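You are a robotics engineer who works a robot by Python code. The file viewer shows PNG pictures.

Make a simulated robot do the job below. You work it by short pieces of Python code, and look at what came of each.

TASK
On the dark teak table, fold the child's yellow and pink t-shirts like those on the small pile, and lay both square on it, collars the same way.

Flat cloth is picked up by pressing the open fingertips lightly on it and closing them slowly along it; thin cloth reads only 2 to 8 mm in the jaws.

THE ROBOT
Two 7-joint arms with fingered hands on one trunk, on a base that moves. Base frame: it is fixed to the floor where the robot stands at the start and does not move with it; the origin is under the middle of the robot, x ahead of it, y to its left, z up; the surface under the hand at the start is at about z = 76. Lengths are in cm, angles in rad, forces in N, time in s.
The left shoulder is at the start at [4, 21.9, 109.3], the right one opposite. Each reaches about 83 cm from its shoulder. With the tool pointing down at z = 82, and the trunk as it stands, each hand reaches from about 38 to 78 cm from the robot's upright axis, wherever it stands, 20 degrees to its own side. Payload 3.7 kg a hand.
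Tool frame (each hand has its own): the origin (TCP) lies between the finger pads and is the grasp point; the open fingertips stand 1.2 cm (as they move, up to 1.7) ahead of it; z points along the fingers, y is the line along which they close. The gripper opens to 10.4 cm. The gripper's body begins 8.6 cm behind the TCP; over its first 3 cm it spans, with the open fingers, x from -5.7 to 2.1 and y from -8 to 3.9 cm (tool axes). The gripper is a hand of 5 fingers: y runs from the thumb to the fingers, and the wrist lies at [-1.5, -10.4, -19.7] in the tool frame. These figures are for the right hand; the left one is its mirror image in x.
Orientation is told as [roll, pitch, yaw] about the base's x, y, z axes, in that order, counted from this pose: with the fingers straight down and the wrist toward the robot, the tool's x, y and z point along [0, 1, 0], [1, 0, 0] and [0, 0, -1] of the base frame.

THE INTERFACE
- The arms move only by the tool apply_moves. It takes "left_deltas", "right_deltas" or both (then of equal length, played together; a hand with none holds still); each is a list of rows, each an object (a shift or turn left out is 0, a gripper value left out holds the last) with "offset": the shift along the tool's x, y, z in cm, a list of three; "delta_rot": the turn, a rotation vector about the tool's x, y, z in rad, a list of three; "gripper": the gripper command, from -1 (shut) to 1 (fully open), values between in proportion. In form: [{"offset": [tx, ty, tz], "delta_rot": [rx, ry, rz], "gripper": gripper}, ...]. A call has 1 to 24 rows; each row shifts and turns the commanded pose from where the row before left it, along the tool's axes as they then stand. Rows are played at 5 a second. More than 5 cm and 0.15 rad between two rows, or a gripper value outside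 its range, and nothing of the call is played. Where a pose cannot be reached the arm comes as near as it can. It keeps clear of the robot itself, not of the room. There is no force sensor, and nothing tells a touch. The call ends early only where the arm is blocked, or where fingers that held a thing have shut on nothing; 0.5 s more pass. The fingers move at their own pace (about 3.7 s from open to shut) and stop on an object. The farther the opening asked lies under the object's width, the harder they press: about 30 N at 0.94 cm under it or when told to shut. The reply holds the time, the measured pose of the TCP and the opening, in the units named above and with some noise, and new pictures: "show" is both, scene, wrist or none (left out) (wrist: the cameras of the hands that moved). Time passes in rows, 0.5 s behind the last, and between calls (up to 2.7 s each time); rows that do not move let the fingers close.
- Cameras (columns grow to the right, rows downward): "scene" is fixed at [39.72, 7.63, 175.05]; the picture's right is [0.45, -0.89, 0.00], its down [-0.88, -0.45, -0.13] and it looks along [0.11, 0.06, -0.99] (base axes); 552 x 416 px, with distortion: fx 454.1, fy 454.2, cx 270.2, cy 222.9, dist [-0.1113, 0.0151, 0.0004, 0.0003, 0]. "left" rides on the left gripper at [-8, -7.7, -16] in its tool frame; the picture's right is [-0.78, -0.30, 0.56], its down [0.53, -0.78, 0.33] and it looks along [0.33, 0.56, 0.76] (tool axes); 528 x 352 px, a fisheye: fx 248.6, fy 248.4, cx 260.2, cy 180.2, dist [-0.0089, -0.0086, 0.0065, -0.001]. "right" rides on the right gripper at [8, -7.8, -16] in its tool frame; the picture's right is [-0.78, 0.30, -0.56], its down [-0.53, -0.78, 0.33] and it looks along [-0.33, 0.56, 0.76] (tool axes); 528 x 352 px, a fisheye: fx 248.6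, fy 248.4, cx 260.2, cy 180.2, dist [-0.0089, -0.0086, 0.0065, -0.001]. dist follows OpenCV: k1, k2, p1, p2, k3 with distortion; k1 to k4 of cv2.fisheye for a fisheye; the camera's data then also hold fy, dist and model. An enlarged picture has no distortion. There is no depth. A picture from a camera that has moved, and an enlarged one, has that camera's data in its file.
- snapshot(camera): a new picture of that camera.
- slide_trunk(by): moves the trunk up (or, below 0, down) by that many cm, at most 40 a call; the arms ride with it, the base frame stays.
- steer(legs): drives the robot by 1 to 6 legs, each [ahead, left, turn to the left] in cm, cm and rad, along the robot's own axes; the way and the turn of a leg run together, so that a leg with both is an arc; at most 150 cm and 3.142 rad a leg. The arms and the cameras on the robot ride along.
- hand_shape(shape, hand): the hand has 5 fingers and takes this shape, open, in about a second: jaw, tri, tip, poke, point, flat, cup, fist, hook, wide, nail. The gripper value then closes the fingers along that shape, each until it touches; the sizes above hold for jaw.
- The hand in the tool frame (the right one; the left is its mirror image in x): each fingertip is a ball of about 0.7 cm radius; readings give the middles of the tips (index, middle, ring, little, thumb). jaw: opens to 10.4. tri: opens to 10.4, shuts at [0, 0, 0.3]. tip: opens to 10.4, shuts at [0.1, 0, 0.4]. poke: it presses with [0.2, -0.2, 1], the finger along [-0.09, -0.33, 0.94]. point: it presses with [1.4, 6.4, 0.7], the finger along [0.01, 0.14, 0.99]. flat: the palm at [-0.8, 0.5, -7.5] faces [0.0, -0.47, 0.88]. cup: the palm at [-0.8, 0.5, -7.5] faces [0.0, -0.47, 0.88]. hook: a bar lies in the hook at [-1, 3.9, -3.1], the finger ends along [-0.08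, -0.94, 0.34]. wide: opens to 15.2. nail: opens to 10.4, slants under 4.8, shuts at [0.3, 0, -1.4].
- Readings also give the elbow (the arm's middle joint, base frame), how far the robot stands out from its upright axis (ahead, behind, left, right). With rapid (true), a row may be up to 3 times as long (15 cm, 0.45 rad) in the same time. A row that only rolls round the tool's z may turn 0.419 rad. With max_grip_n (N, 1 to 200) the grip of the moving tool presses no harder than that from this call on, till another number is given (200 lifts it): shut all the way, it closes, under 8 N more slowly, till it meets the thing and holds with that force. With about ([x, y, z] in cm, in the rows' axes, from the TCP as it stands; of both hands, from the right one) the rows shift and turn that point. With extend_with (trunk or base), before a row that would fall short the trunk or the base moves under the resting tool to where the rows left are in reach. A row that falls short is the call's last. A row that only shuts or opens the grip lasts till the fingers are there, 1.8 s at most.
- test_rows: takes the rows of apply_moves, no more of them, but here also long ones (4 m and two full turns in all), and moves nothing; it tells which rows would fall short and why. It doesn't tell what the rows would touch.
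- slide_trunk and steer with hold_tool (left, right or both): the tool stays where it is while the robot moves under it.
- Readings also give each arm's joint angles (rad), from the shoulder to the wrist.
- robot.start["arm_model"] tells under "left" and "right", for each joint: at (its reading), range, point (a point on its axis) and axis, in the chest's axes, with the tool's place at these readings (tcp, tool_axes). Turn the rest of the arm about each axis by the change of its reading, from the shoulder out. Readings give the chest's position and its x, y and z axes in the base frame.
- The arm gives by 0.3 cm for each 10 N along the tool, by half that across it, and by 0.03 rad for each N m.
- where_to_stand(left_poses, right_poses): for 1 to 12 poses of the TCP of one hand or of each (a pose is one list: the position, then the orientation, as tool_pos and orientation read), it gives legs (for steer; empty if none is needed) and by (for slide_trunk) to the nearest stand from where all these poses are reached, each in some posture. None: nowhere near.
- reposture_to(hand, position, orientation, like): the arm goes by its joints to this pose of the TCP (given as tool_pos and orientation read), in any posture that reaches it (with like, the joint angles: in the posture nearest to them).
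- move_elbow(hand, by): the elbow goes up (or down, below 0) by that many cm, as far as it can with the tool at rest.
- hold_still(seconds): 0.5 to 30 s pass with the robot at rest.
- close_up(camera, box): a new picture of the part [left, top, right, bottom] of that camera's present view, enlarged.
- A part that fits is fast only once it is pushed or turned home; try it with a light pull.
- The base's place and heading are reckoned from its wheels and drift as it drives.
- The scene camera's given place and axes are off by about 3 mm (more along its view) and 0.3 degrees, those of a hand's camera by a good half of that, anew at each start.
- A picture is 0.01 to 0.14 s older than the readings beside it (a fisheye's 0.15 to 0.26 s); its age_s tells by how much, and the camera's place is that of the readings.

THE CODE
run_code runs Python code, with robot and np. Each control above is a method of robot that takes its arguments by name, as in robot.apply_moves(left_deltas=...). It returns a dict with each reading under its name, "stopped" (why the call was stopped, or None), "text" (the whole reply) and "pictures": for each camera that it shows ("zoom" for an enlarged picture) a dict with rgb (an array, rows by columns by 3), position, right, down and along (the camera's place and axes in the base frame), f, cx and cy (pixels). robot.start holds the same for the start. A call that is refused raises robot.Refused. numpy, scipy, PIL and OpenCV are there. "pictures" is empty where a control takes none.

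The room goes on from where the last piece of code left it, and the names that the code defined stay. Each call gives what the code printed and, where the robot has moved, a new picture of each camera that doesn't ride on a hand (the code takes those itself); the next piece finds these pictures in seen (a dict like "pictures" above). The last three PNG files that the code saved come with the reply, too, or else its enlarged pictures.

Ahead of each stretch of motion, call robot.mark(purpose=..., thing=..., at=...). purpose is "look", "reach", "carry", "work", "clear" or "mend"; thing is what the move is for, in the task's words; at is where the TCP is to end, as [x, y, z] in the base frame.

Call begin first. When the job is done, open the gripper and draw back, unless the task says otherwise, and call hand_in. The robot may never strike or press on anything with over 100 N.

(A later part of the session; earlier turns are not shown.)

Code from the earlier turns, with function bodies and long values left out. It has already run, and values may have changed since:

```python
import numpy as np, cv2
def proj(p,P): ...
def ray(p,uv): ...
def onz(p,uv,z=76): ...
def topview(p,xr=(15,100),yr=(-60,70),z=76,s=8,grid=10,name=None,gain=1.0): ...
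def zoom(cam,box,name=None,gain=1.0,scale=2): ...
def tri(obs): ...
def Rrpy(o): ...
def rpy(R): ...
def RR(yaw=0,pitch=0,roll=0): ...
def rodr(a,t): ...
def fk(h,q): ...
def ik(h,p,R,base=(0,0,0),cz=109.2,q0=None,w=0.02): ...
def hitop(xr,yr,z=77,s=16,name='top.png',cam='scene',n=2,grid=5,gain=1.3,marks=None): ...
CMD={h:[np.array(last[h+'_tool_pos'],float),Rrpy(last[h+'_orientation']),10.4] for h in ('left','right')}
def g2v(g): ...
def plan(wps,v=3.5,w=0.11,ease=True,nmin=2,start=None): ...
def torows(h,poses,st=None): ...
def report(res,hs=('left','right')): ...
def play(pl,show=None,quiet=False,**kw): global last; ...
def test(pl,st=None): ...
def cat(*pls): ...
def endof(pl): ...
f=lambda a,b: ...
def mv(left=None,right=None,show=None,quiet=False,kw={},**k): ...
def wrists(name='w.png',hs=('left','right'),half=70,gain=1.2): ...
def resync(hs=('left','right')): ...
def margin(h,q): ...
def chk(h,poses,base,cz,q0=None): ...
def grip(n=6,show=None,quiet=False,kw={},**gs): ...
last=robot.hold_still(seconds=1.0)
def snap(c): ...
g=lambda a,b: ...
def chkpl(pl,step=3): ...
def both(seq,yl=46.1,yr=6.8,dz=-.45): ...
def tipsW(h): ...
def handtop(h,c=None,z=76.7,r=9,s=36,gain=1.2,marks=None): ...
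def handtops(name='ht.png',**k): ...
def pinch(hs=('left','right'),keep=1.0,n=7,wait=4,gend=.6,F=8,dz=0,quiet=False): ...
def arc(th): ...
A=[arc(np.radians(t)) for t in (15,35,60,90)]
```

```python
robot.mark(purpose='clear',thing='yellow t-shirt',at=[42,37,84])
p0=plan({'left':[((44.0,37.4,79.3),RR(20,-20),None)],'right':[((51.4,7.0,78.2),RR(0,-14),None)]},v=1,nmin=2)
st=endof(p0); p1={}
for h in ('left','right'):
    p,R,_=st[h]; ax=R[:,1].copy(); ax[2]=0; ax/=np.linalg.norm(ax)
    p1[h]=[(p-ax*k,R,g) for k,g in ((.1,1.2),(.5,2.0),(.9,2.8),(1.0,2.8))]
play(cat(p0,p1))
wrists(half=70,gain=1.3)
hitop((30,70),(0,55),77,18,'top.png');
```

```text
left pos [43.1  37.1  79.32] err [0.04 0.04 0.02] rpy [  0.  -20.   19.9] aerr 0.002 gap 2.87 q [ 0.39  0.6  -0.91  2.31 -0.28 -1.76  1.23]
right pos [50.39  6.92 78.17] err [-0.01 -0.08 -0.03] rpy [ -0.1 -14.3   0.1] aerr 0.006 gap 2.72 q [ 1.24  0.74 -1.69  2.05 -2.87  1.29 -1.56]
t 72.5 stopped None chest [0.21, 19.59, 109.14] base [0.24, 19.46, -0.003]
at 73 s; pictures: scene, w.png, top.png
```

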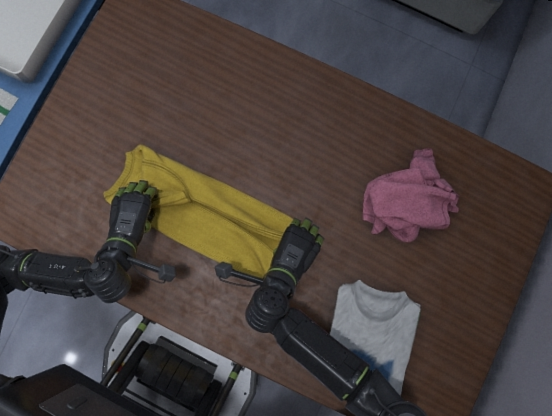

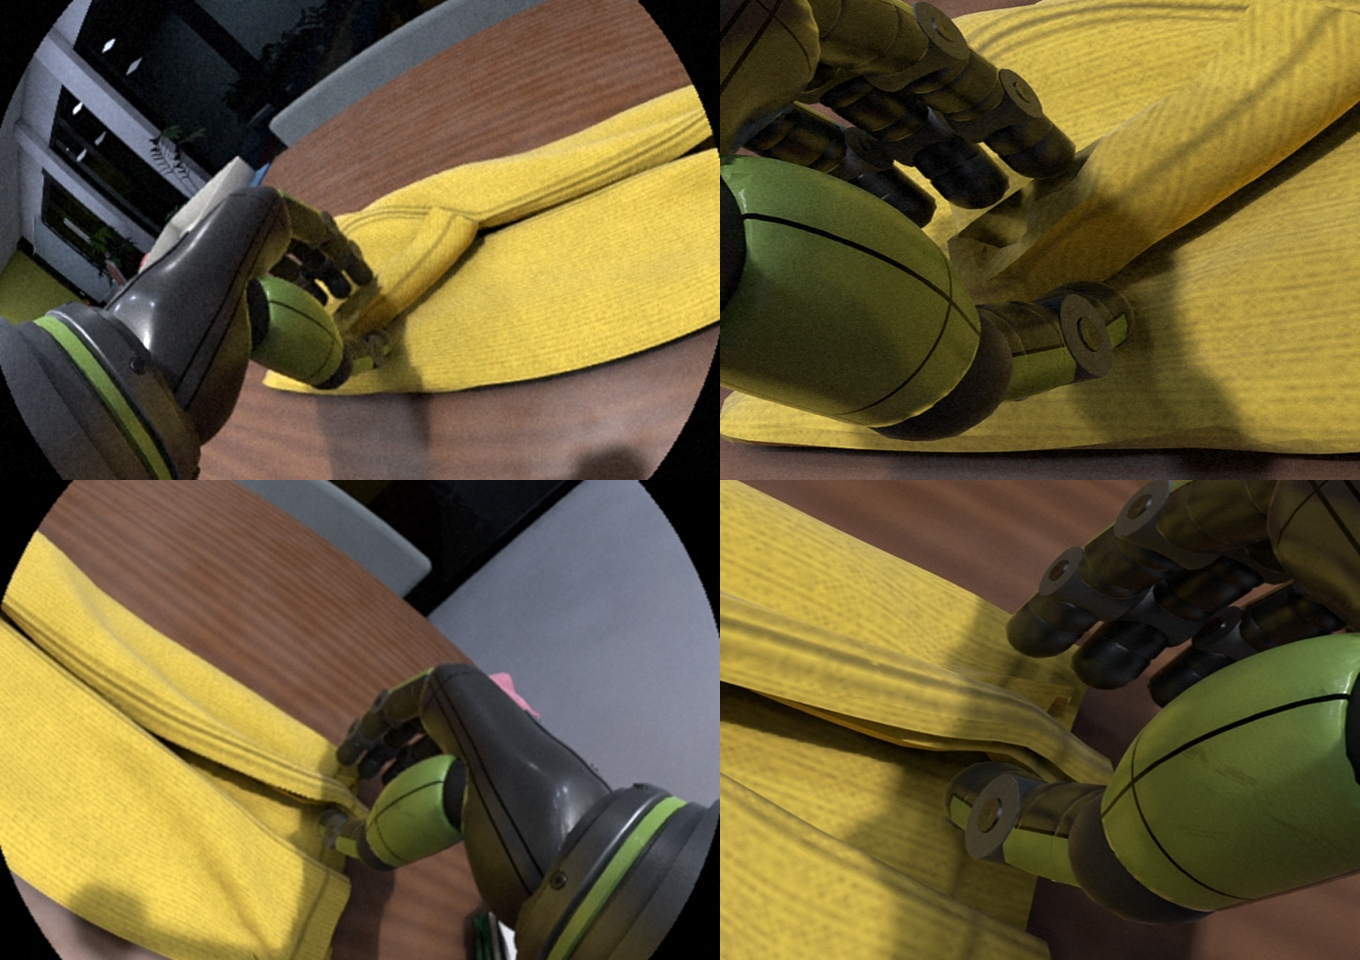

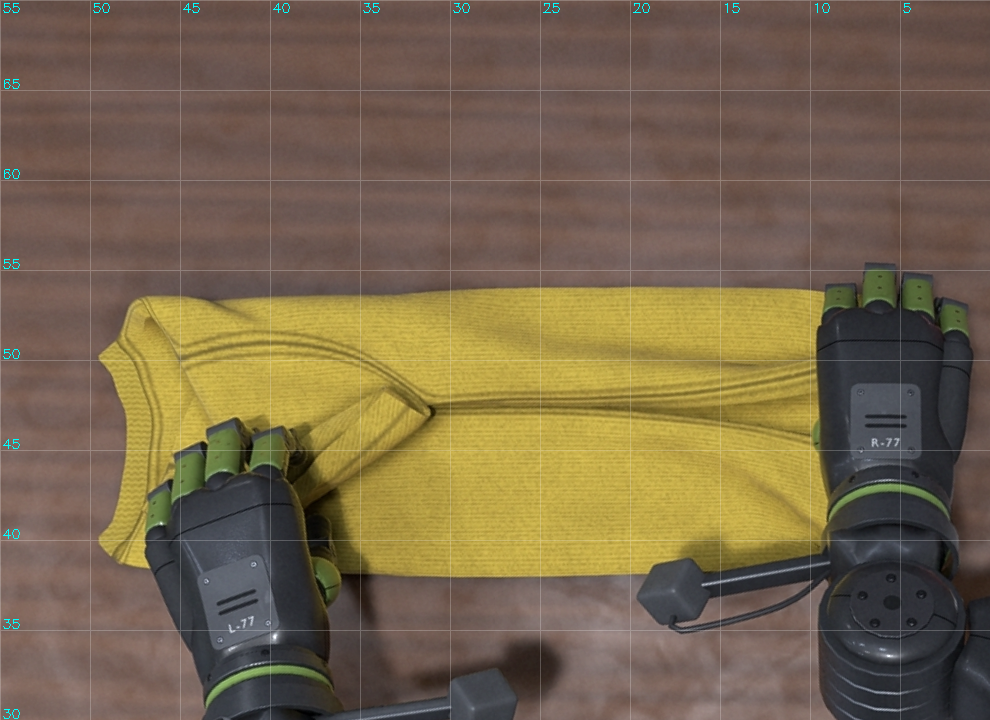

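```python
robot.mark(purpose='work',thing='yellow t-shirt',at=[40,29,79.5])
pl=plan({'left':[((44.5,35.5,81.8),RR(30,-5),4.2),((46.3,34.0,80.6),RR(38,8),5),((46.0,33.8,79.4),RR(38,8),5),((43,31.4,79.4),RR(38,8),5),((40,29.2,79.5),RR(38,8),5),((40,29.5,84),RR(30,6),5)],
         'right':[((50.6,7.2,78.4),RR(0,-6),3.2),((50.2,7.4,78.4),RR(0,2),3.6),((49,7.4,78.4),RR(0,6),4),((46.3,7.4,78.4),RR(0,8),4),((43.5,7.4,78.6),RR(0,8),4),((43,8,84),RR(0,6),4)]},v=1.7,w=.09)
chkpl(pl); play(pl)
wrists(half=90,gain=1.2)
hitop((30,70),(0,55),77,18,'top.png');
```

```text
left 0:0.21/j4 3:0.05/j6 6:0.05/j6 9:0.05/j6 12:ERR0.3 0.05/j6 15:ERR0.9 0.05/j2 17:ERR1.7 0.05/j2 q [ 0.21 -0.35 -0.36  2.22 -0.75 -1.96  0.4 ]
right 0:0.05/j5 3:0.22/j5 6:0.42/j5 9:0.57/j4 12:0.45/j4 15:0.37/j4 17:0.35/j4 q [ 1.55  0.72 -1.71  2.17 -2.22  1.41 -1.61]
!! t: 75.6
left_tool_pos: [44.98, 33.02, 79.57]
left_orientation: [-0.001, 0.122, 0.653]
left_finger_gap: 4.96
left_shape: jaw
left_fingertips: [[-0.59, 3.23, 0.41], [1.09, 3.18, 0.48], [2.84, 3.19, -0.04], [4.33, 3.39, -1.17], [-0.01, -3.28, 0.26]]
left_joint angles: [0.361, -0.157, -0.298, 1.991, -0.518, -2.009, 0.672]
left_elbow: [16.89, 35.9, 80.7]
left hand out of reach, approached as far as the arm can: row 10 (row 10: the arm would meet the robot's body; short by 0.4 cm and 0.0 rad)
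right_tool_pos: [47.53, 7.36, 78.48]
right_orientation: [-0.002, 0.119, 0.0]
right_finger_gap: 3.97
right_shape: jaw
right_fingertips: [[0.62, 2.66, 0.37], [-1.15, 2.7, 0.46], [-2.75, 2.85, 0.11], [-4.22, 2.88, -1.23], [0.02, -2.8, 0.36]]
right_joint angles: [1.347, 0.698, -1.628, 1.951, -2.328, 1.318, -1.772]
right_elbow: [29.01, -21.21, 103.41]
left joints allow a turn about the tool's z of: [4.538, 0.0]
right joints allow a turn about the tool's z of: [5.236, -0.873]
trunk travel left (down, up): [-33.0, 14.2]
robot x, y, heading: [0.24, 19.46, -0.003]
stands out: [54.0, 38.0, 28.0, 47.0]
chest position: [0.27, 19.49, 109.19]
chest axes: [[1.0, -0.0007, -0.0016], [0.0007, 1.0, 0.0009], [0.0016, -0.0009, 1.0]]
left pos [44.98 33.02 79.57] err [ 4.98  3.52 -4.43] rpy [-0.1  7.  37.4] aerr 0.131 gap 4.96 q [ 0.36 -0.16 -0.3   1.99 -0.52 -2.01  0.67]
right pos [47.53  7.36 78.48] err [ 4.53 -0.64 -5.52] rpy [-0.1  6.8  0. ] aerr 0.014 gap 3.97 q [ 1.35  0.7  -1.63  1.95 -2.33  1.32 -1.77]
t 75.6 stopped None chest [0.27, 19.49, 109.19] base [0.24, 19.46, -0.003]
Traceback (most recent call last):
  File "code37", line 5, in <module>
    chkpl(pl); play(pl)
               ~~~~^^^^
  File "code7", line 55, in play
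    print('!!',last['text']); report(last,pl.keys()); raise RuntimeError('stopped or short')
                                                      ^^^^^^^^^^^^^^^^^^^^^^^^^^^^^^^^^^^^^^
RuntimeError: stopped or short
at 76 s; pictures: scene
```

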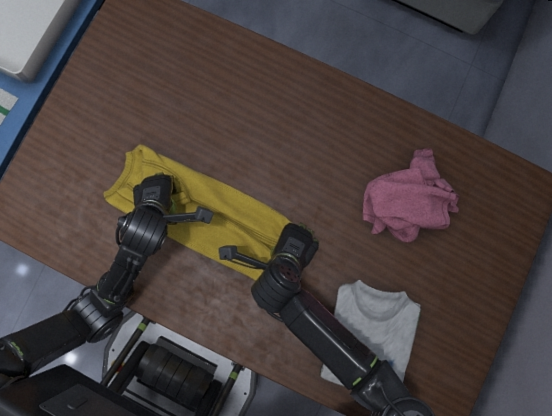

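```python
resync(); CMD['left'][2]=5; CMD['right'][2]=4
wrists(half=90,gain=1.2)
pl=plan({'left':[((43.3,33.0,79.2),RR(18,2),5),((40.5,32,79.1),RR(0,1),5),((39.5,32,80),RR(-8,1),5),((41,35,86),RR(-20,0),4.5)],
         'right':[((46.3,7.4,78.4),RR(0,8),4),((44.5,7.4,78.4),RR(0,8),4),((43.5,7.4,79),RR(0,8),4),((43,9,85),RR(0,6),4)]},v=1.7,w=.09)
chkpl(pl,2); test(pl)
```

```text
left 0:0.05/j6 2:0.10/j6 4:0.15/j6 6:0.18/j6 8:0.18/j6 10:0.13/j6 12:0.05/j6 14:0.05/j6 14:0.05/j6 q [ 0.39  0.27 -0.2   2.34  0.45 -1.96  0.18]
right 0:0.53/j5 2:0.54/j5 4:0.53/j4 6:0.50/j4 8:0.45/j4 10:0.40/j4 12:0.37/j4 14:0.35/j4 14:0.35/j4 q [ 1.45  0.69 -1.56  2.16 -2.23  1.51 -1.66]
15 rows; every row is in reach
left fingertips at the last pose, as now bent (base frame): [[43.8, 33.4, 85.6], [44.4, 35.0, 85.6], [45.0, 36.6, 86.0], [45.7, 38.0, 87.2], [37.9, 36.2, 85.7]]
right fingertips at the last pose, as now bent (base frame): [[45.7, 9.6, 84.3], [45.7, 7.9, 84.3], [45.8, 6.2, 84.6], [46.0, 4.7, 85.8], [40.2, 9.0, 85.0]]
at 76 s; pictures: scene, w.png
```

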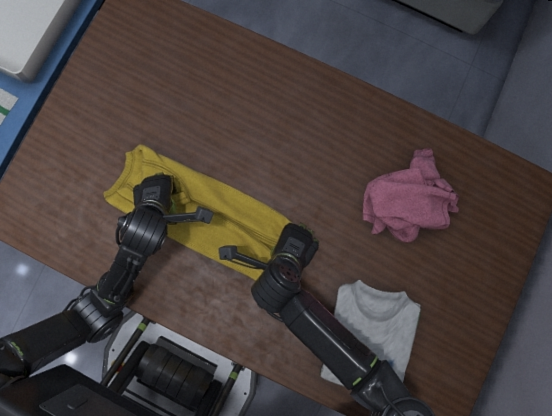

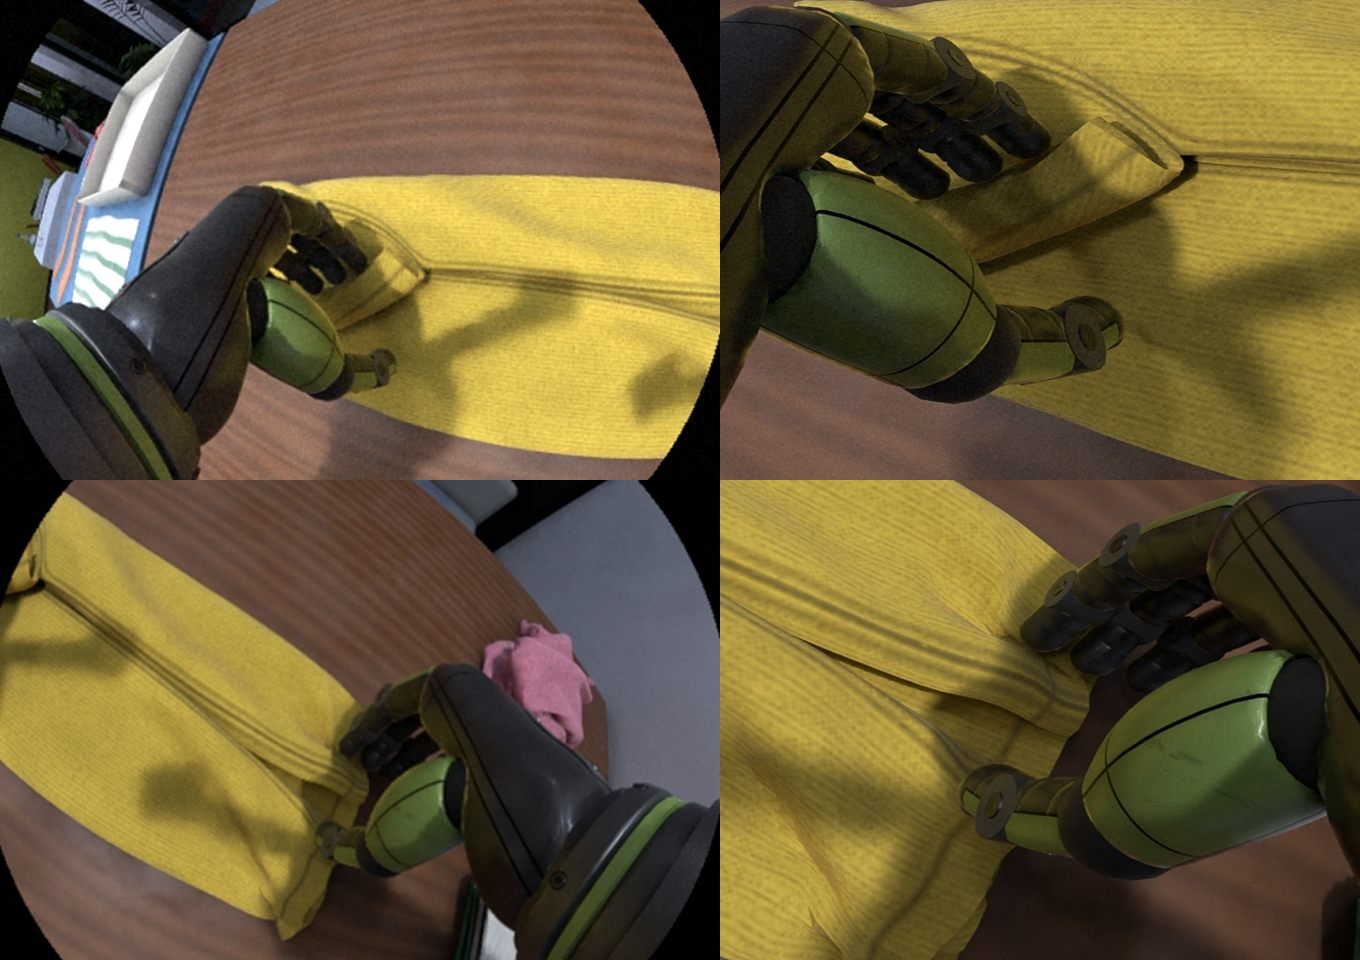

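```python
def safe(pl,lim=.055):
    b=last['robot x, y, heading']; base=(b[0],b[1],np.degrees(b[2])); cz=last['chest position'][2]; ok=True
    for h in pl:
        q=np.array(last[h+'_joint angles']); worst=(9,0,0); emax=0; zmin=999
        for i,(p,R,_) in enumerate(pl[h]):
            q,e,pts=ik(h,p,R,base,cz,q0=q); m=margin(h,q); emax=max(emax,e)
            if m[0]<worst[0]: worst=(m[0],m[1],i)
            zmin=min(zmin,pts[3][2])
        print(' ',h,'margin %.2f j%d row %d'%worst,'emax %.2f'%emax,'elbow zmin %.0f'%zmin,'end elbow',pts[3])
        if emax>.25: ok=False
    n=len(next(iter(pl.values()))); ii=np.unique(np.linspace(0,n-1,min(n,24)).round().astype(int))
    t=robot.test_rows(**{h+'_deltas':torows(h,[pl[h][i] for i in ii]) for h in pl})['text'].split('\n')
    t=[a for a in t if 'fingertips' not in a]; print(' ',n,'rows:',t)
    return ok and 'every row is in reach' in t[0]
def run(pl,**k):
    if not safe(pl): raise RuntimeError('path not safe, not played')
    return play(pl,**k)
pl=plan({'left':[((43.0,32.9,79.2),RR(18,2),5),((40.3,32,79.1),RR(0,0),5),((39.6,32,80),RR(-10,-2),5),((43,36,86),RR(-30,-4),4.5)],
         'right':[((48.2,7.4,80),RR(0,6),4),((48,7.6,82.5),RR(0,5),4),((47.5,8,84),RR(0,4),4),((45,10,88),RR(5,2),4)]},v=1.7,w=.09)
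run(pl); print(last['left_elbow'])
wrists(half=90,gain=1.2)
hitop((30,70),(0,55),77,18,'top.png');
```

```text
left margin 0.05 j6 row 0 emax 0.00 elbow zmin 78 end elbow [17.27 45.76 80.66]
  right margin 0.38 j4 row 16 emax 0.00 elbow zmin 103 end elbow [ 29.92 -21.17 107.52]
  17 rows: ['every row is in reach']
left pos [42.98 36.12 86.04] err [-0.02  0.12  0.04] rpy [  0.1  -3.8 -30. ] aerr 0.004 gap 4.56 q [ 0.41  0.45 -0.2   2.26  0.7  -1.74  0.11]
right pos [45.02  9.92 87.9 ] err [ 0.02 -0.08 -0.1 ] rpy [0.1 2.3 4.8] aerr 0.006 gap 3.97 q [ 1.52  0.7  -1.55  2.14 -2.21  1.46 -1.75]
t 80.2 stopped None chest [0.23, 19.59, 109.22] base [0.24, 19.46, -0.003]
[17.19, 54.89, 83.6]
at 80 s; pictures: scene, w.png, top.png
```

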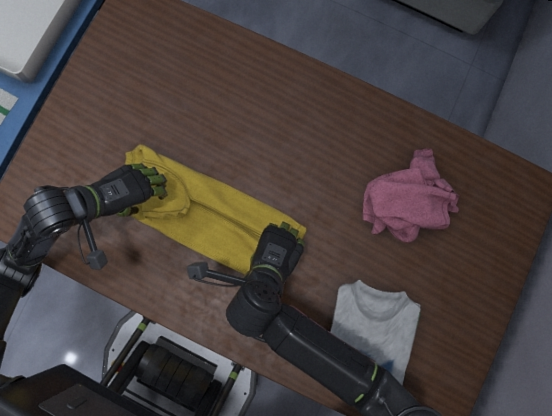

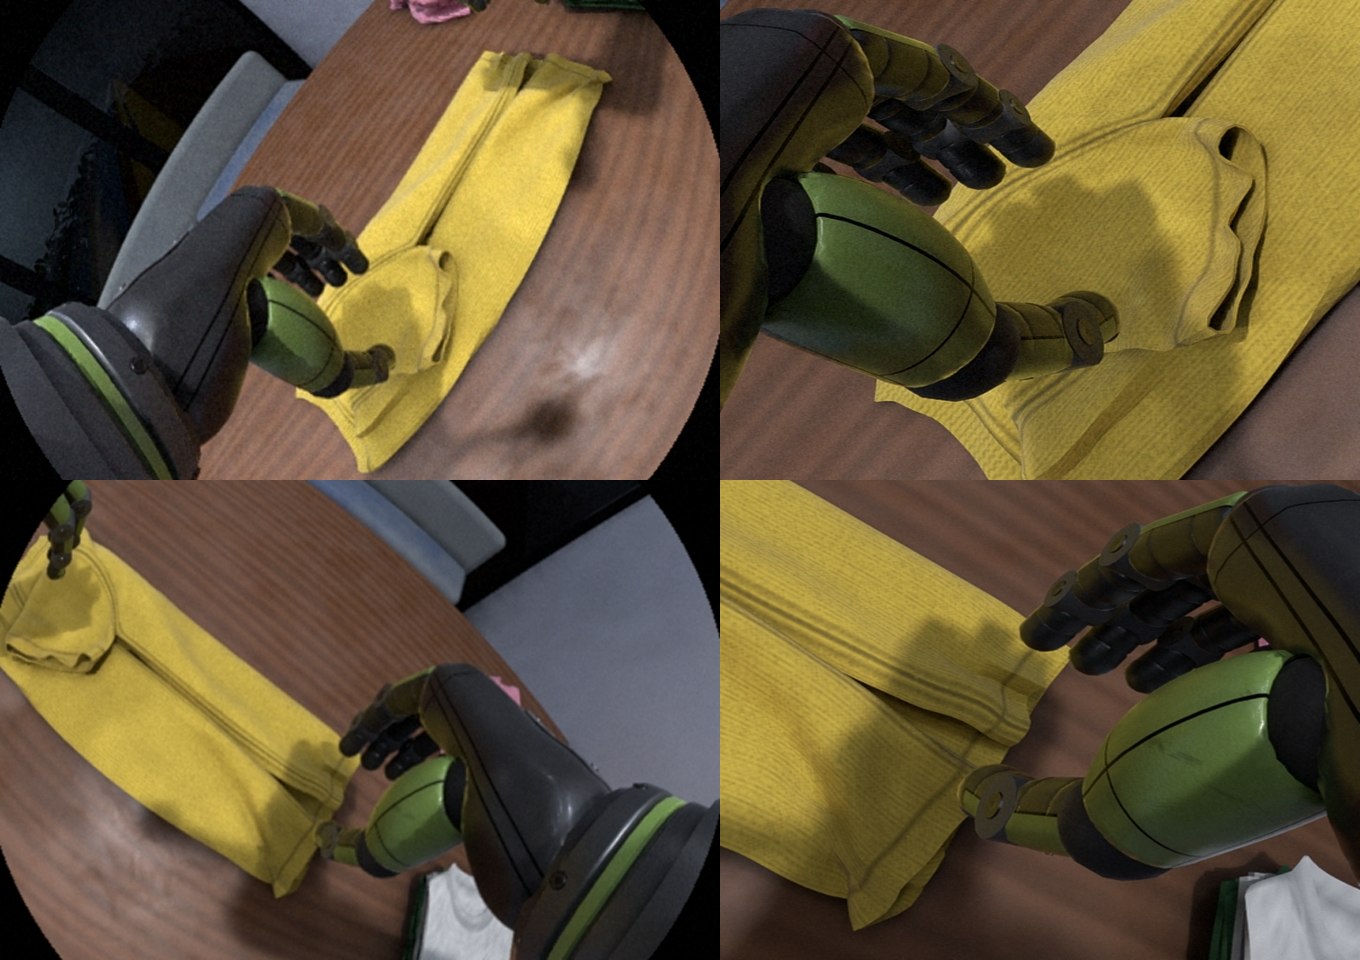

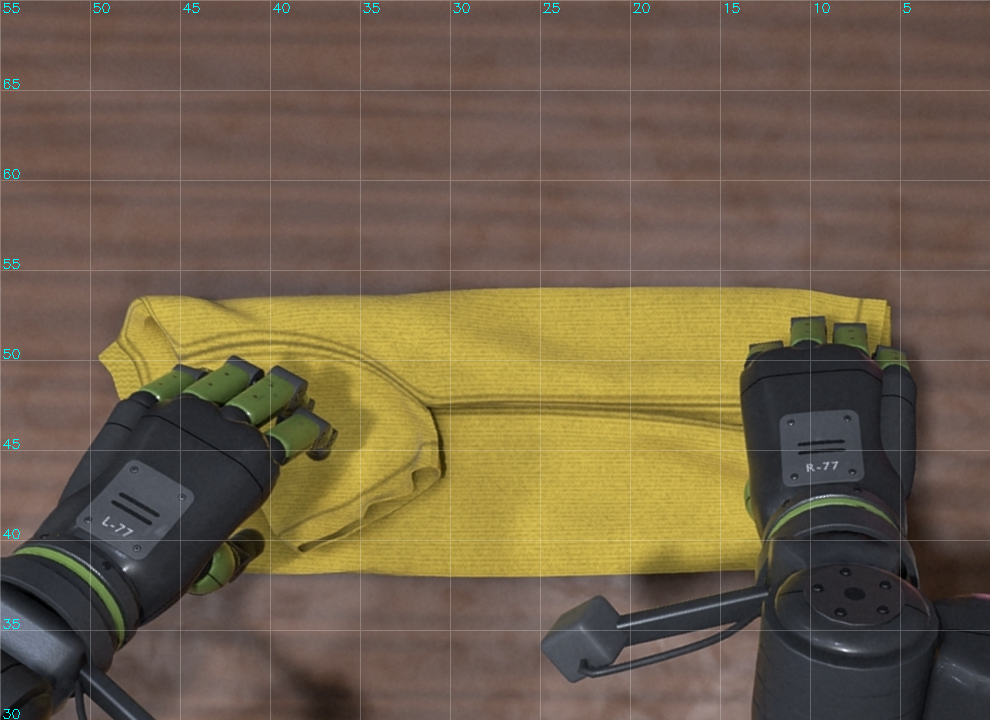

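```python
QA=np.array(last['right_joint angles']); QB=np.array([0.7,0.8,-0.5,1.5,0.8,-1.2,0.3])
def yawrange(h,p,base,q0,pitch=0,roll=0,cz=109.2,y0=0):
    out={}
    qs,e,_=ik(h,p,RR(y0,pitch,roll),base,cz,q0=q0)
    for sg in (-1,1):
        q=qs
        for yaw in range(y0,y0+sg*221,sg*10):
            q,e,pts=ik(h,p,RR(yaw,pitch,roll),base,cz,q0=q)
            if e<.15 and pts[3][2]>(84 if pts[3][0]>13 else 0): out[yaw]=margin(h,q)[0]
            elif e>6: break
    ks=sorted(out); runs=[]
    for k in ks:
        if runs and k-runs[-1][1]==10: runs[-1][1]=k
        else: runs.append([k,k])
    return runs
B=(0.24,19.46,0)
for nm,q0 in (('A',QA),('B',QB)):
    print(nm,[ (p,yawrange('right',p,B,q0,y0=40)) for p in [(40.5,46,78),(40.5,27,97),(40.5,7,80),(41,25.5,78),(41,25.5,102)]])
    for base in [(-8,-15,0),(-12,-10,0),(-8,-5,0)]:
        print('  place',base,[yawrange('right',p,base,q0,y0=40) for p in [(31,-23,81),(50,-19,103)]])
print('L',[ (p,yawrange('left',p,B,QB,y0=-60)) for p in [(51.3,46,78),(51.3,27,97),(51.3,7,80),(51,25.5,78),(51,25.5,102)]])
for base in [(-8,-15,0),(-12,-10,0),(-8,-5,0)]:
    print('  place',base,[yawrange('left',p,base,QB,y0=-40) for p in [(29,-13,81),(48,-9,103)]])
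```

```text
A [((40.5, 46, 78), [[30, 70]]), ((40.5, 27, 97), [[-180, -160], [-90, 70]]), ((40.5, 7, 80), [[-180, 60]]), ((41, 25.5, 78), [[-180, 70]]), ((41, 25.5, 102), [[-180, -170], [-90, 70]])]
  place (-8, -15, 0) [[[-180, 70]], [[-80, 40]]]
  place (-12, -10, 0) [[[-180, 50]], [[-80, 30]]]
  place (-8, -5, 0) [[[-180, 50]], [[-100, 30]]]
B [((40.5, 46, 78), [[30, 100]]), ((40.5, 27, 97), [[-90, 200]]), ((40.5, 7, 80), [[-80, 240]]), ((41, 25.5, 78), [[-80, 240]]), ((41, 25.5, 102), [[-90, 180]])]
  place (-8, -15, 0) [[[-70, 250]], [[-80, 110]]]
  place (-12, -10, 0) [[[-90, 230]], [[-80, 90]]]
  place (-8, -5, 0) [[[-80, 240]], [[-100, 110]]]
L [((51.3, 46, 78), [[-190, 50], [90, 110]]), ((51.3, 27, 97), [[-160, 130]]), ((51.3, 7, 80), [[-120, 40]]), ((51, 25.5, 78), [[-200, 60]]), ((51, 25.5, 102), [[-150, 110]])]
  place (-8, -15, 0) [[[-260, 60]], [[-120, 90]]]
  place (-12, -10, 0) [[[-240, 90]], [[-90, 70]]]
  place (-8, -5, 0) [[[-250, 70]], [[-110, 60]]]
at 80 s; pictures: none, as the robot has not moved
```

```python
robot.mark(purpose='reach',thing='yellow t-shirt',at=[51.7,46.7,77.5])
pl=plan({'left':[((48.5,43,85),RR(-62,-6),4),((51.7,46.7,81),RR(-90,-7),3.6)]})
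run(pl); print(last['left_elbow'])
qB,e,pts=ik('right',(40.9,44,86),RR(85,5),B,109.2,q0=np.array([1.2,0.1,-1.0,1.3,1.2,-1.3,0.0])); print(qB,e,pts[3])
for q0 in ([1.5,0,-1.5,1.3,0.8,-1.3,0.0],[0.9,0,-0.8,1.3,1.8,-1.3,-1]):
    print(ik('right',(40.9,44,86),RR(85,5),B,109.2,q0=np.array(q0))[:2])
# joint-space line from here
qa=np.array(last['right_joint angles'])
for u in np.linspace(0,1,7): print(fk('right',qa+(qB-qa)*u)[0]+np.array([.24,19.46,109.2]))
```

```text
left margin 0.17 j6 row 10 emax 0.00 elbow zmin 84 end elbow [25.06 57.06 91.29]
  11 rows: ['every row is in reach']
left pos [51.68 46.83 80.96] err [-0.02  0.13 -0.04] rpy [ -0.2  -7.2 -90. ] aerr 0.004 gap 3.67 q [ 0.79  0.56 -0.24  1.17  1.4  -1.82 -1.35]
t 82.8 stopped None chest [0.33, 19.65, 109.21] base [0.24, 19.46, -0.003]
[24.81, 57.91, 91.61]
[ 1.38 -0.25 -1.41  1.15  1.38 -1.13 -0.12] 0.000251541913688868 [ 33.99   7.02 103.82]
(array([ 1.41, -0.24, -1.45,  1.15,  1.42, -1.1 , -0.12]), np.float64(0.0009648850080058382))
(array([ 1.3 , -0.26, -1.3 ,  1.15,  1.26, -1.21, -0.15]), np.float64(0.0004668855073720632))
[44.98  9.75 88.09]
[36.42 25.42 90.54]
[ 35.12  37.07 102.27]
[ 44.4   42.76 110.84]
[ 55.03  44.21 106.87]
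[54.64 44.34 94.23]
[40.9 44.  86. ]
at 83 s; pictures: scene
```

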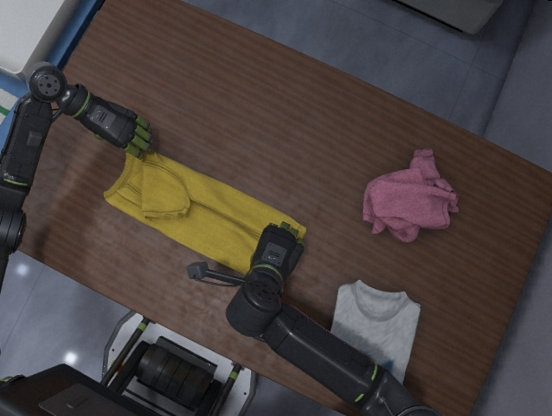

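```python
tp=(41,24,92); tR=RR(70,3)
qB,e,pts=ik('right',tp,tR,B,109.2,q0=np.array([1.3,0.3,-1.3,1.8,1.3,-1.3,0.1])); print(qB,e,pts[3])
for u in np.linspace(0,1,7): print(fk('right',qa+(qB-qa)*u)[0]+np.array([.24,19.46,109.2]))
robot.mark(purpose='reach',thing='yellow t-shirt',at=[40.9,47.4,77.1])
last=robot.reposture_to(hand='right',position=[float(a) for a in tp],orientation=[float(a) for a in rpy(tR)],like=[float(a) for a in qB])
CMD['right'][0]=np.array(tp,float); CMD['right'][1]=tR
report(last); print(last['right_elbow'])
```

```text
[ 1.35  0.38 -1.21  1.88  1.32 -1.31  0.22] 5.099179915443602e-06 [ 33.74 -12.71 103.16]
[44.98  9.75 88.09]
[34.78 23.65 92.24]
[ 32.43  31.66 105.88]
[ 41.2   32.65 115.72]
[ 51.79  30.06 112.5 ]
[ 52.38  27.31 100.47]
[41. 24. 92.]
left pos [51.69 46.91 80.98] err [-0.01  0.21 -0.02] rpy [ -0.2  -7.1 -89.8] aerr 0.005 gap 3.67 q [ 0.79  0.57 -0.26  1.17  1.41 -1.81 -1.35]
right pos [41.02 24.04 91.97] err [ 0.02  0.04 -0.03] rpy [ 0.   3.3 70.1] aerr 0.006 gap 3.97 q [ 1.34  0.39 -1.2   1.89  1.32 -1.33  0.21]
t 89.3 stopped None chest [0.31, 19.7, 109.22] base [0.24, 19.46, -0.003]
[33.5, -12.6, 103.1]
at 89 s; pictures: scene
```

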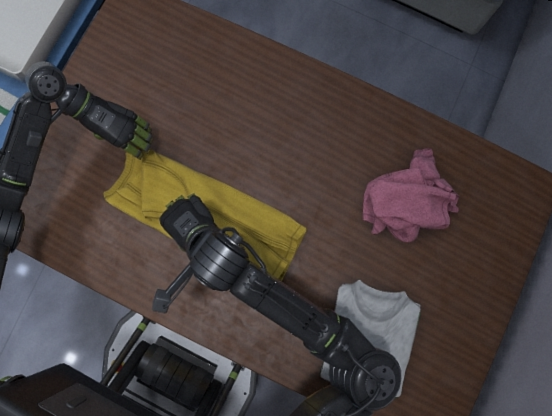

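```python
pl=plan({'right':[((41,40,86),RR(80,3),3.7),((41.0,47.4,80.6),RR(85,3),3.7)]})
p2=plan({'right':[((41.0,47.4,77.1),RR(85,3),3.7)]},start=endof(pl))
print(safe(cat(pl,p2)))
run(pl)
handtops()
hitop((30,70),(0,55),77,18,'top.png');
```

```text
right margin 0.05 j2 row 9 emax 0.23 elbow zmin 100 end elbow [ 31.87  10.07 100.35]
  11 rows: ['every row is in reach']
True
  right margin 0.05 j2 row 8 emax 0.02 elbow zmin 101 end elbow [ 32.54  10.06 102.83]
  9 rows: ['every row is in reach']
right pos [41.  47.5 80.6] err [0.  0.1 0. ] rpy [-0.2  3.1 85.1] aerr 0.005 gap 3.78 q [ 1.32 -0.33 -1.52  1.    1.41 -0.96 -0.19]
t 91.7 stopped None chest [0.33, 19.83, 109.29] base [0.24, 19.46, -0.003]
at 92 s; pictures: scene, ht.png, top.png
```

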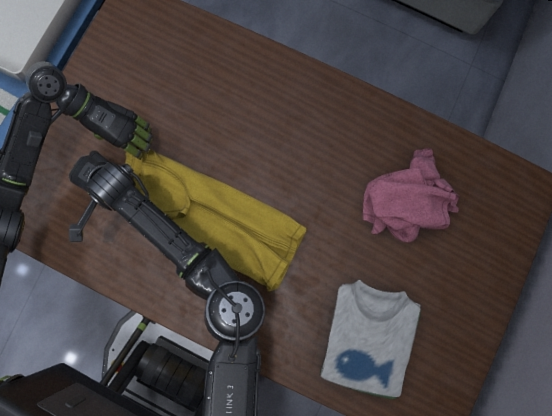

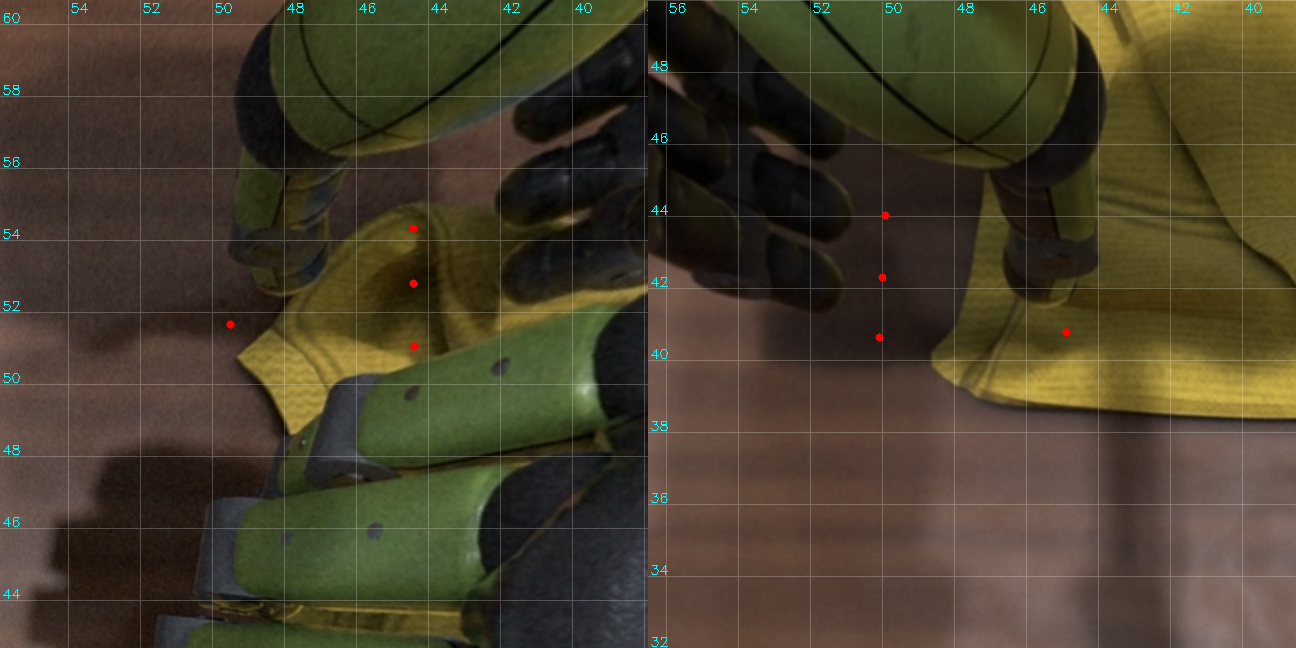

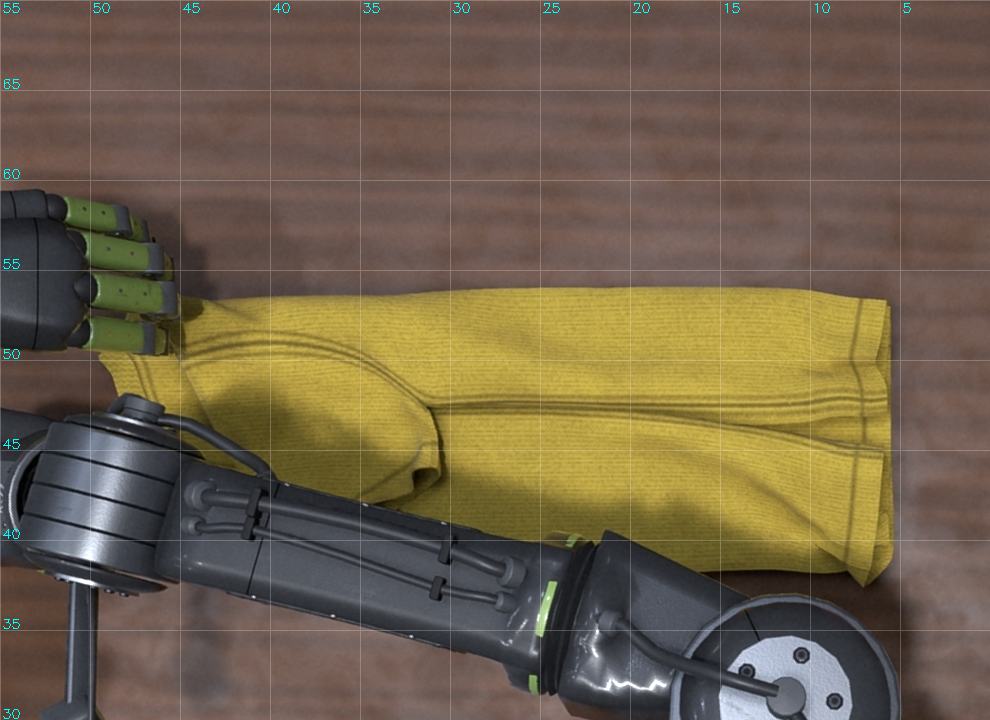

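```python
def touch(zs,xy=None,step=.3,want=.08,maxn=4,v=1.3):
    """descend to zs; go on in small steps until the arm gives a little"""
    w={h:[((*(xy[h] if xy and h in xy else CMD[h][0][:2]),z),None,None)] for h,z in zs.items()}
    run(plan(w,v=v),quiet=True)
    for i in range(maxn):
        e={h:last[h+'_tool_pos'][2]-CMD[h][0][2] for h in zs}; print({h:(round(float(CMD[h][0][2]),2),round(float(x),2)) for h,x in e.items()})
        w={h:[(CMD[h][0]-np.array([0,0,step]),CMD[h][1],CMD[h][2])] for h in zs if e[h]<want}
        w.update({h:[(CMD[h][0]+np.array([0,0,e[h]-.18]),CMD[h][1],CMD[h][2])] for h in zs if e[h]>.38})
        if not w: break
        play(w,quiet=True)
    report(last,zs.keys())
touch({'left':77.55,'right':77.4},xy={'left':(51.7,46.2),'right':(40.9,46.6)})
wrists(half=55,gain=1.4)
```

```text
left margin 0.21 j6 row 0 emax 0.00 elbow zmin 91 end elbow [24.34 57.25 90.73]
  right margin 0.05 j2 row 0 emax 0.00 elbow zmin 100 end elbow [ 32.12   9.46 100.36]
  4 rows: ['every row is in reach']
{'left': (77.55, 0.11), 'right': (77.4, -0.02)}
{'left': (77.55, 0.16), 'right': (77.1, -0.01)}
{'left': (77.55, 0.08), 'right': (76.8, 0.19)}
{'left': (77.25, 0.35), 'right': (76.8, 0.21)}
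left pos [51.72 46.43 77.6 ] err [0.02 0.23 0.35] rpy [  0.   -6.9 -89.8] aerr 0.004 gap 3.86 q [ 0.76  0.55 -0.27  1.13  1.38 -1.75 -1.41]
right pos [40.87 46.63 77.01] err [-0.03  0.03  0.21] rpy [-0.2  3.1 85.1] aerr 0.005 gap 3.72 q [ 1.25 -0.31 -1.56  0.99  1.37 -0.92 -0.22]
t 95.3 stopped None chest [0.17, 19.78, 109.31] base [0.24, 19.46, -0.003]
at 96 s; pictures: scene, w.png
```

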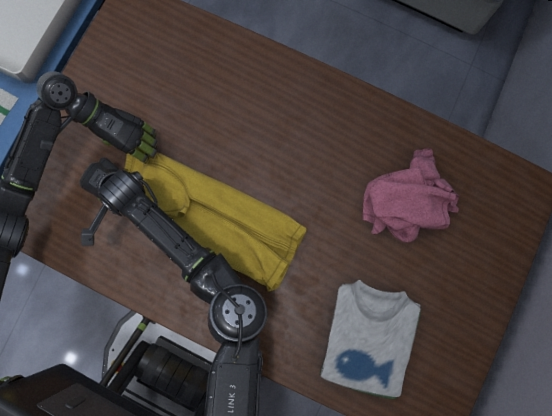

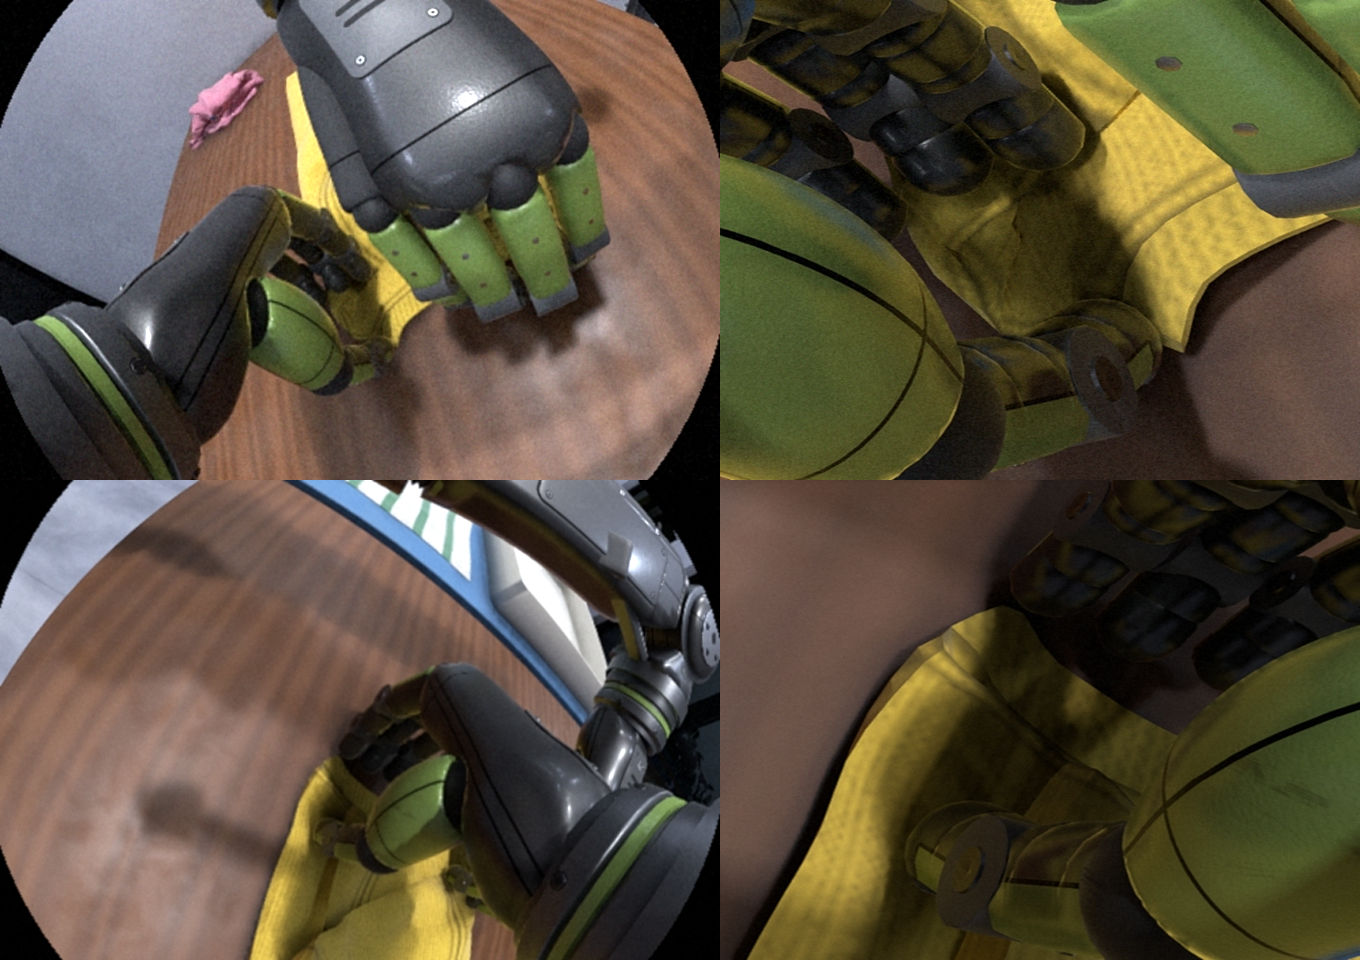

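```python
CMD['left'][0]=CMD['left'][0].copy()
def pinch(hs=('left','right'),keep=1.0,n=7,wait=4,gend=.6,F=8,press=.12,quiet=False):
    pl={}
    for h in hs:
        p,R,g=CMD[h]; k=keep[h] if isinstance(keep,dict) else keep
        e=last[h+'_tool_pos'][2]-p[2]; dz=max(0,e-press)
        ax=R[:,1].copy(); ax[2]=0; ax/=np.linalg.norm(ax); rows=[]
        for u in np.linspace(0,1,n+1)[1:]:
            gg=g*(1-u); rows.append((p-ax*k*(g-max(gg,gend))/2+np.array([0,0,dz]),R,gg))
        pl[h]=rows+[rows[-1]]*wait
    r=play(pl,max_grip_n=F,quiet=quiet)
    for h in hs: print(h,r[h+'_fingertips'])
pinch(keep={'left':-1,'right':1},n=6,wait=3,gend=.8)
wrists(half=50,gain=1.7)
```

```text
left pos [51.7  44.89 77.58] err [0.   0.09 0.1 ] rpy [ -0.1  -7.2 -89.9] aerr 0.004 gap 1.01 q [ 0.74  0.53 -0.28  1.16  1.38 -1.74 -1.38]
right pos [40.84 45.11 76.93] err [ 0.07 -0.05  0.04] rpy [-0.1  3.1 85.1] aerr 0.003 gap 1.25 q [ 1.25 -0.25 -1.56  1.08  1.35 -0.92 -0.18]
t 98.4 stopped None chest [0.28, 19.79, 109.3] base [0.24, 19.46, -0.003]
left [[-0.61, 0.82, 0.28], [1.16, 1.16, 0.31], [2.69, 0.64, 0.04], [4.27, 0.93, -1.18], [-0.15, -0.63, 0.05]]
right [[0.54, 1.14, 0.36], [-1.06, 1.23, 0.24], [-2.82, 0.9, 0.12], [-4.28, 1.02, -1.17], [0.12, -0.6, 0.11]]
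at 98 s; pictures: scene, w.png
```

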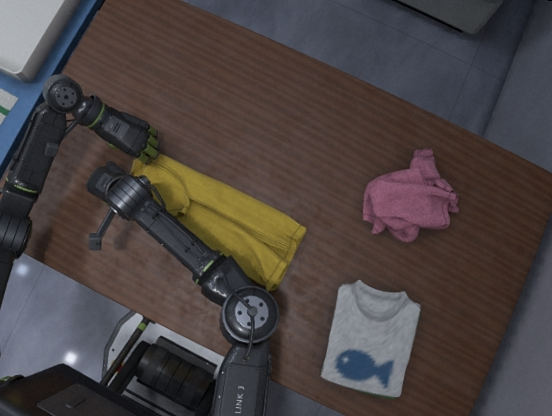

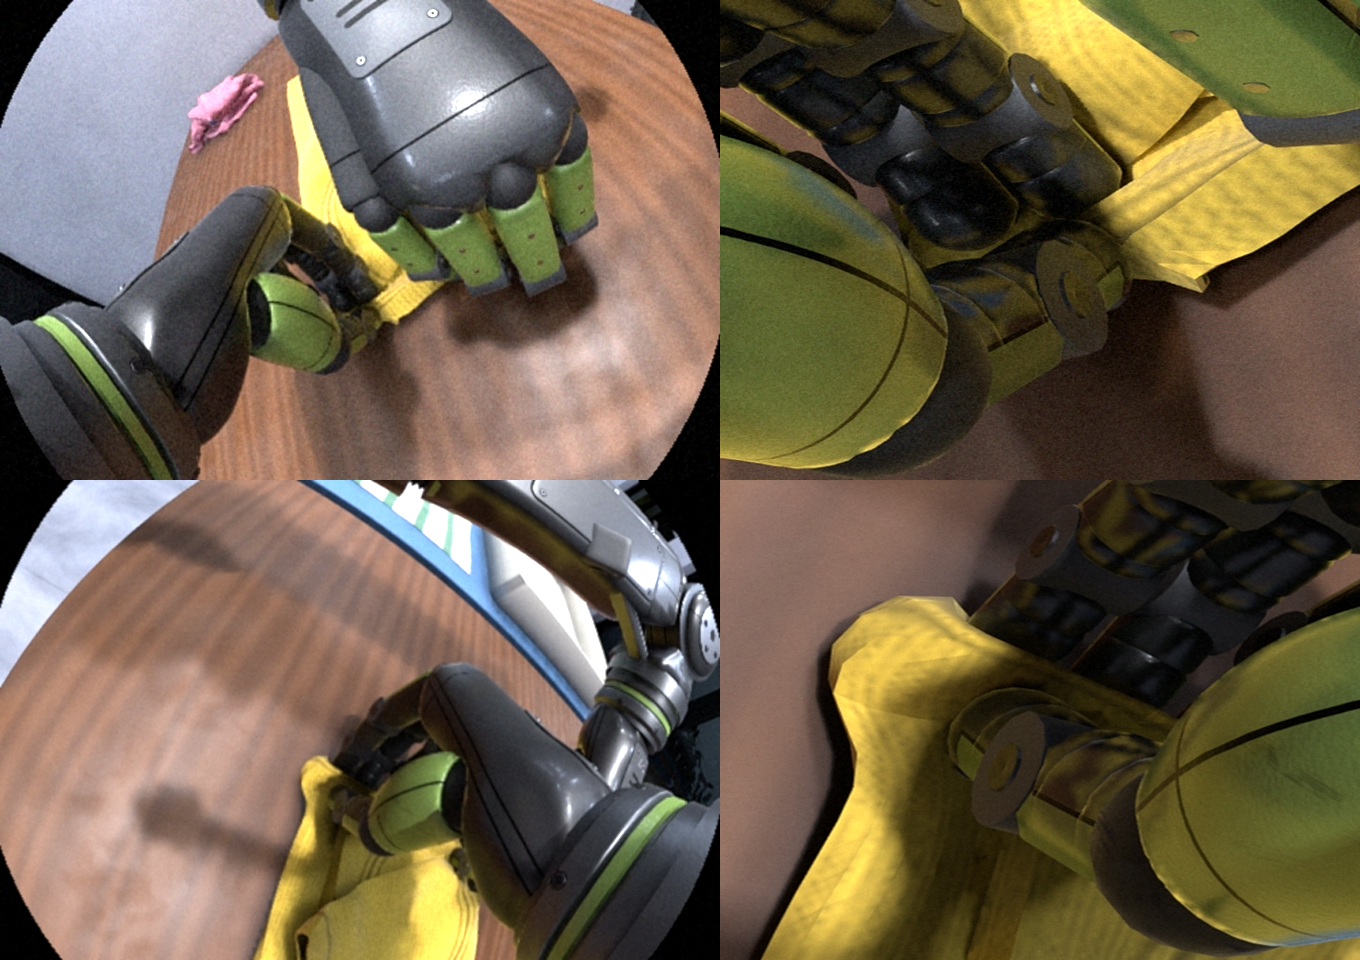

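```python
robot.mark(purpose='work',thing='yellow t-shirt',at=[51.8,8.3,80])
def hf(seq,xl=51.8,xr=40.7):
    return {'left':[((xl,y,z),RR(-90,pl_),None) for y,z,pl_,pr in seq],'right':[((xr,y+.2,z-.6),RR(86,pr),None) for y,z,pl_,pr in seq]}
pl=plan(hf([(44.4,80,-7,3),(42,85,-5,1)]),v=1.6)
run(pl)
wrists(half=70,gain=1.4)
```

```text
left margin 0.18 j6 row 5 emax 0.00 elbow zmin 91 end elbow [26.37 56.24 92.25]
  right margin 0.13 j2 row 0 emax 0.00 elbow zmin 100 end elbow [ 34.67   3.51 103.01]
  6 rows: ['every row is in reach']
!! t: 100.1
left_tool_pos: [51.83, 42.22, 84.95]
left_orientation: [0.0, -0.09, -1.569]
left_finger_gap: 0.0
left_shape: jaw
left_fingertips: [[-0.59, 0.61, 0.41], [1.09, 0.47, 0.43], [2.73, 0.4, -0.02], [4.34, 0.52, -1.24], [0.11, -0.63, 0.34]]
left_joint angles: [0.859, 0.55, -0.353, 1.309, 1.442, -1.785, -1.15]
left_elbow: [26.11, 57.51, 92.83]
right_tool_pos: [40.74, 42.18, 84.47]
right_orientation: [0.002, 0.024, 1.496]
right_finger_gap: 0.49
right_shape: jaw
right_fingertips: [[0.63, 0.97, 0.45], [-1.12, 1.0, 0.35], [-2.77, 0.55, 0.05], [-4.3, 0.69, -1.18], [0.13, -0.6, 0.2]]
right_joint angles: [1.381, -0.117, -1.487, 1.312, 1.415, -1.002, -0.096]
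right_elbow: [34.8, 3.29, 103.5]
left joints allow a turn about the tool's z of: [1.92, -1.745]
right joints allow a turn about the tool's z of: [1.396, -0.698]
trunk travel left (down, up): [-33.0, 14.2]
robot x, y, heading: [0.24, 19.46, -0.003]
stands out: [58.0, 38.0, 45.0, 28.0]
chest position: [0.34, 19.8, 109.2]
chest axes: [[1.0, -0.0007, -0.0024], [0.0007, 1.0, -0.0019], [0.0024, 0.0019, 1.0]]
stopped in row 6 (left hand): the held thing left the tool; the commanded pose is now the measured one
left pos [51.83 42.22 84.95] err [ 0.03  0.22 -0.05] rpy [  0.   -5.2 -89.9] aerr 0.003 gap 0.0 q [ 0.86  0.55 -0.35  1.31  1.44 -1.78 -1.15]
right pos [40.74 42.18 84.47] err [ 0.04 -0.02  0.07] rpy [ 0.1  1.4 85.7] aerr 0.008 gap 0.49 q [ 1.38 -0.12 -1.49  1.31  1.42 -1.   -0.1 ]
t 100.1 stopped stopped in row 6 (left hand): the held thing left the tool; the commanded pose is now the measured one chest [0.34, 19.8, 109.2] base [0.24, 19.46, -0.003]
Traceback (most recent call last):
  File "code46", line 6, in <module>
    run(pl)
    ~~~^^^^
  File "code39", line 18, in run
    return play(pl,**k)
  File "code7", line 55, in play
    print('!!',last['text']); report(last,pl.keys()); raise RuntimeError('stopped or short')
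                                                      ^^^^^^^^^^^^^^^^^^^^^^^^^^^^^^^^^^^^^^
RuntimeError: stopped or short
at 100 s; pictures: scene
```

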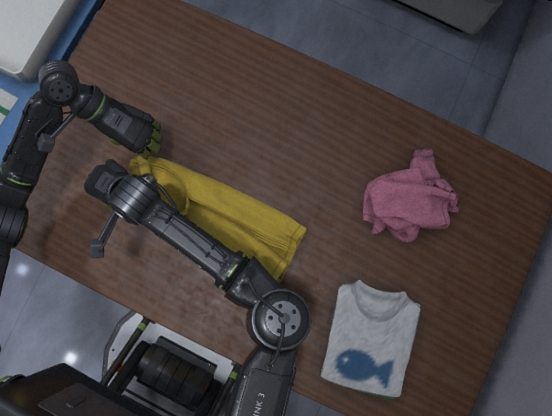

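```python
resync()
wrists(half=70,gain=1.5)
hitop((35,60),(30,55),77,36,'top.png');
```

```text
at 100 s; pictures: w.png, top.png
```

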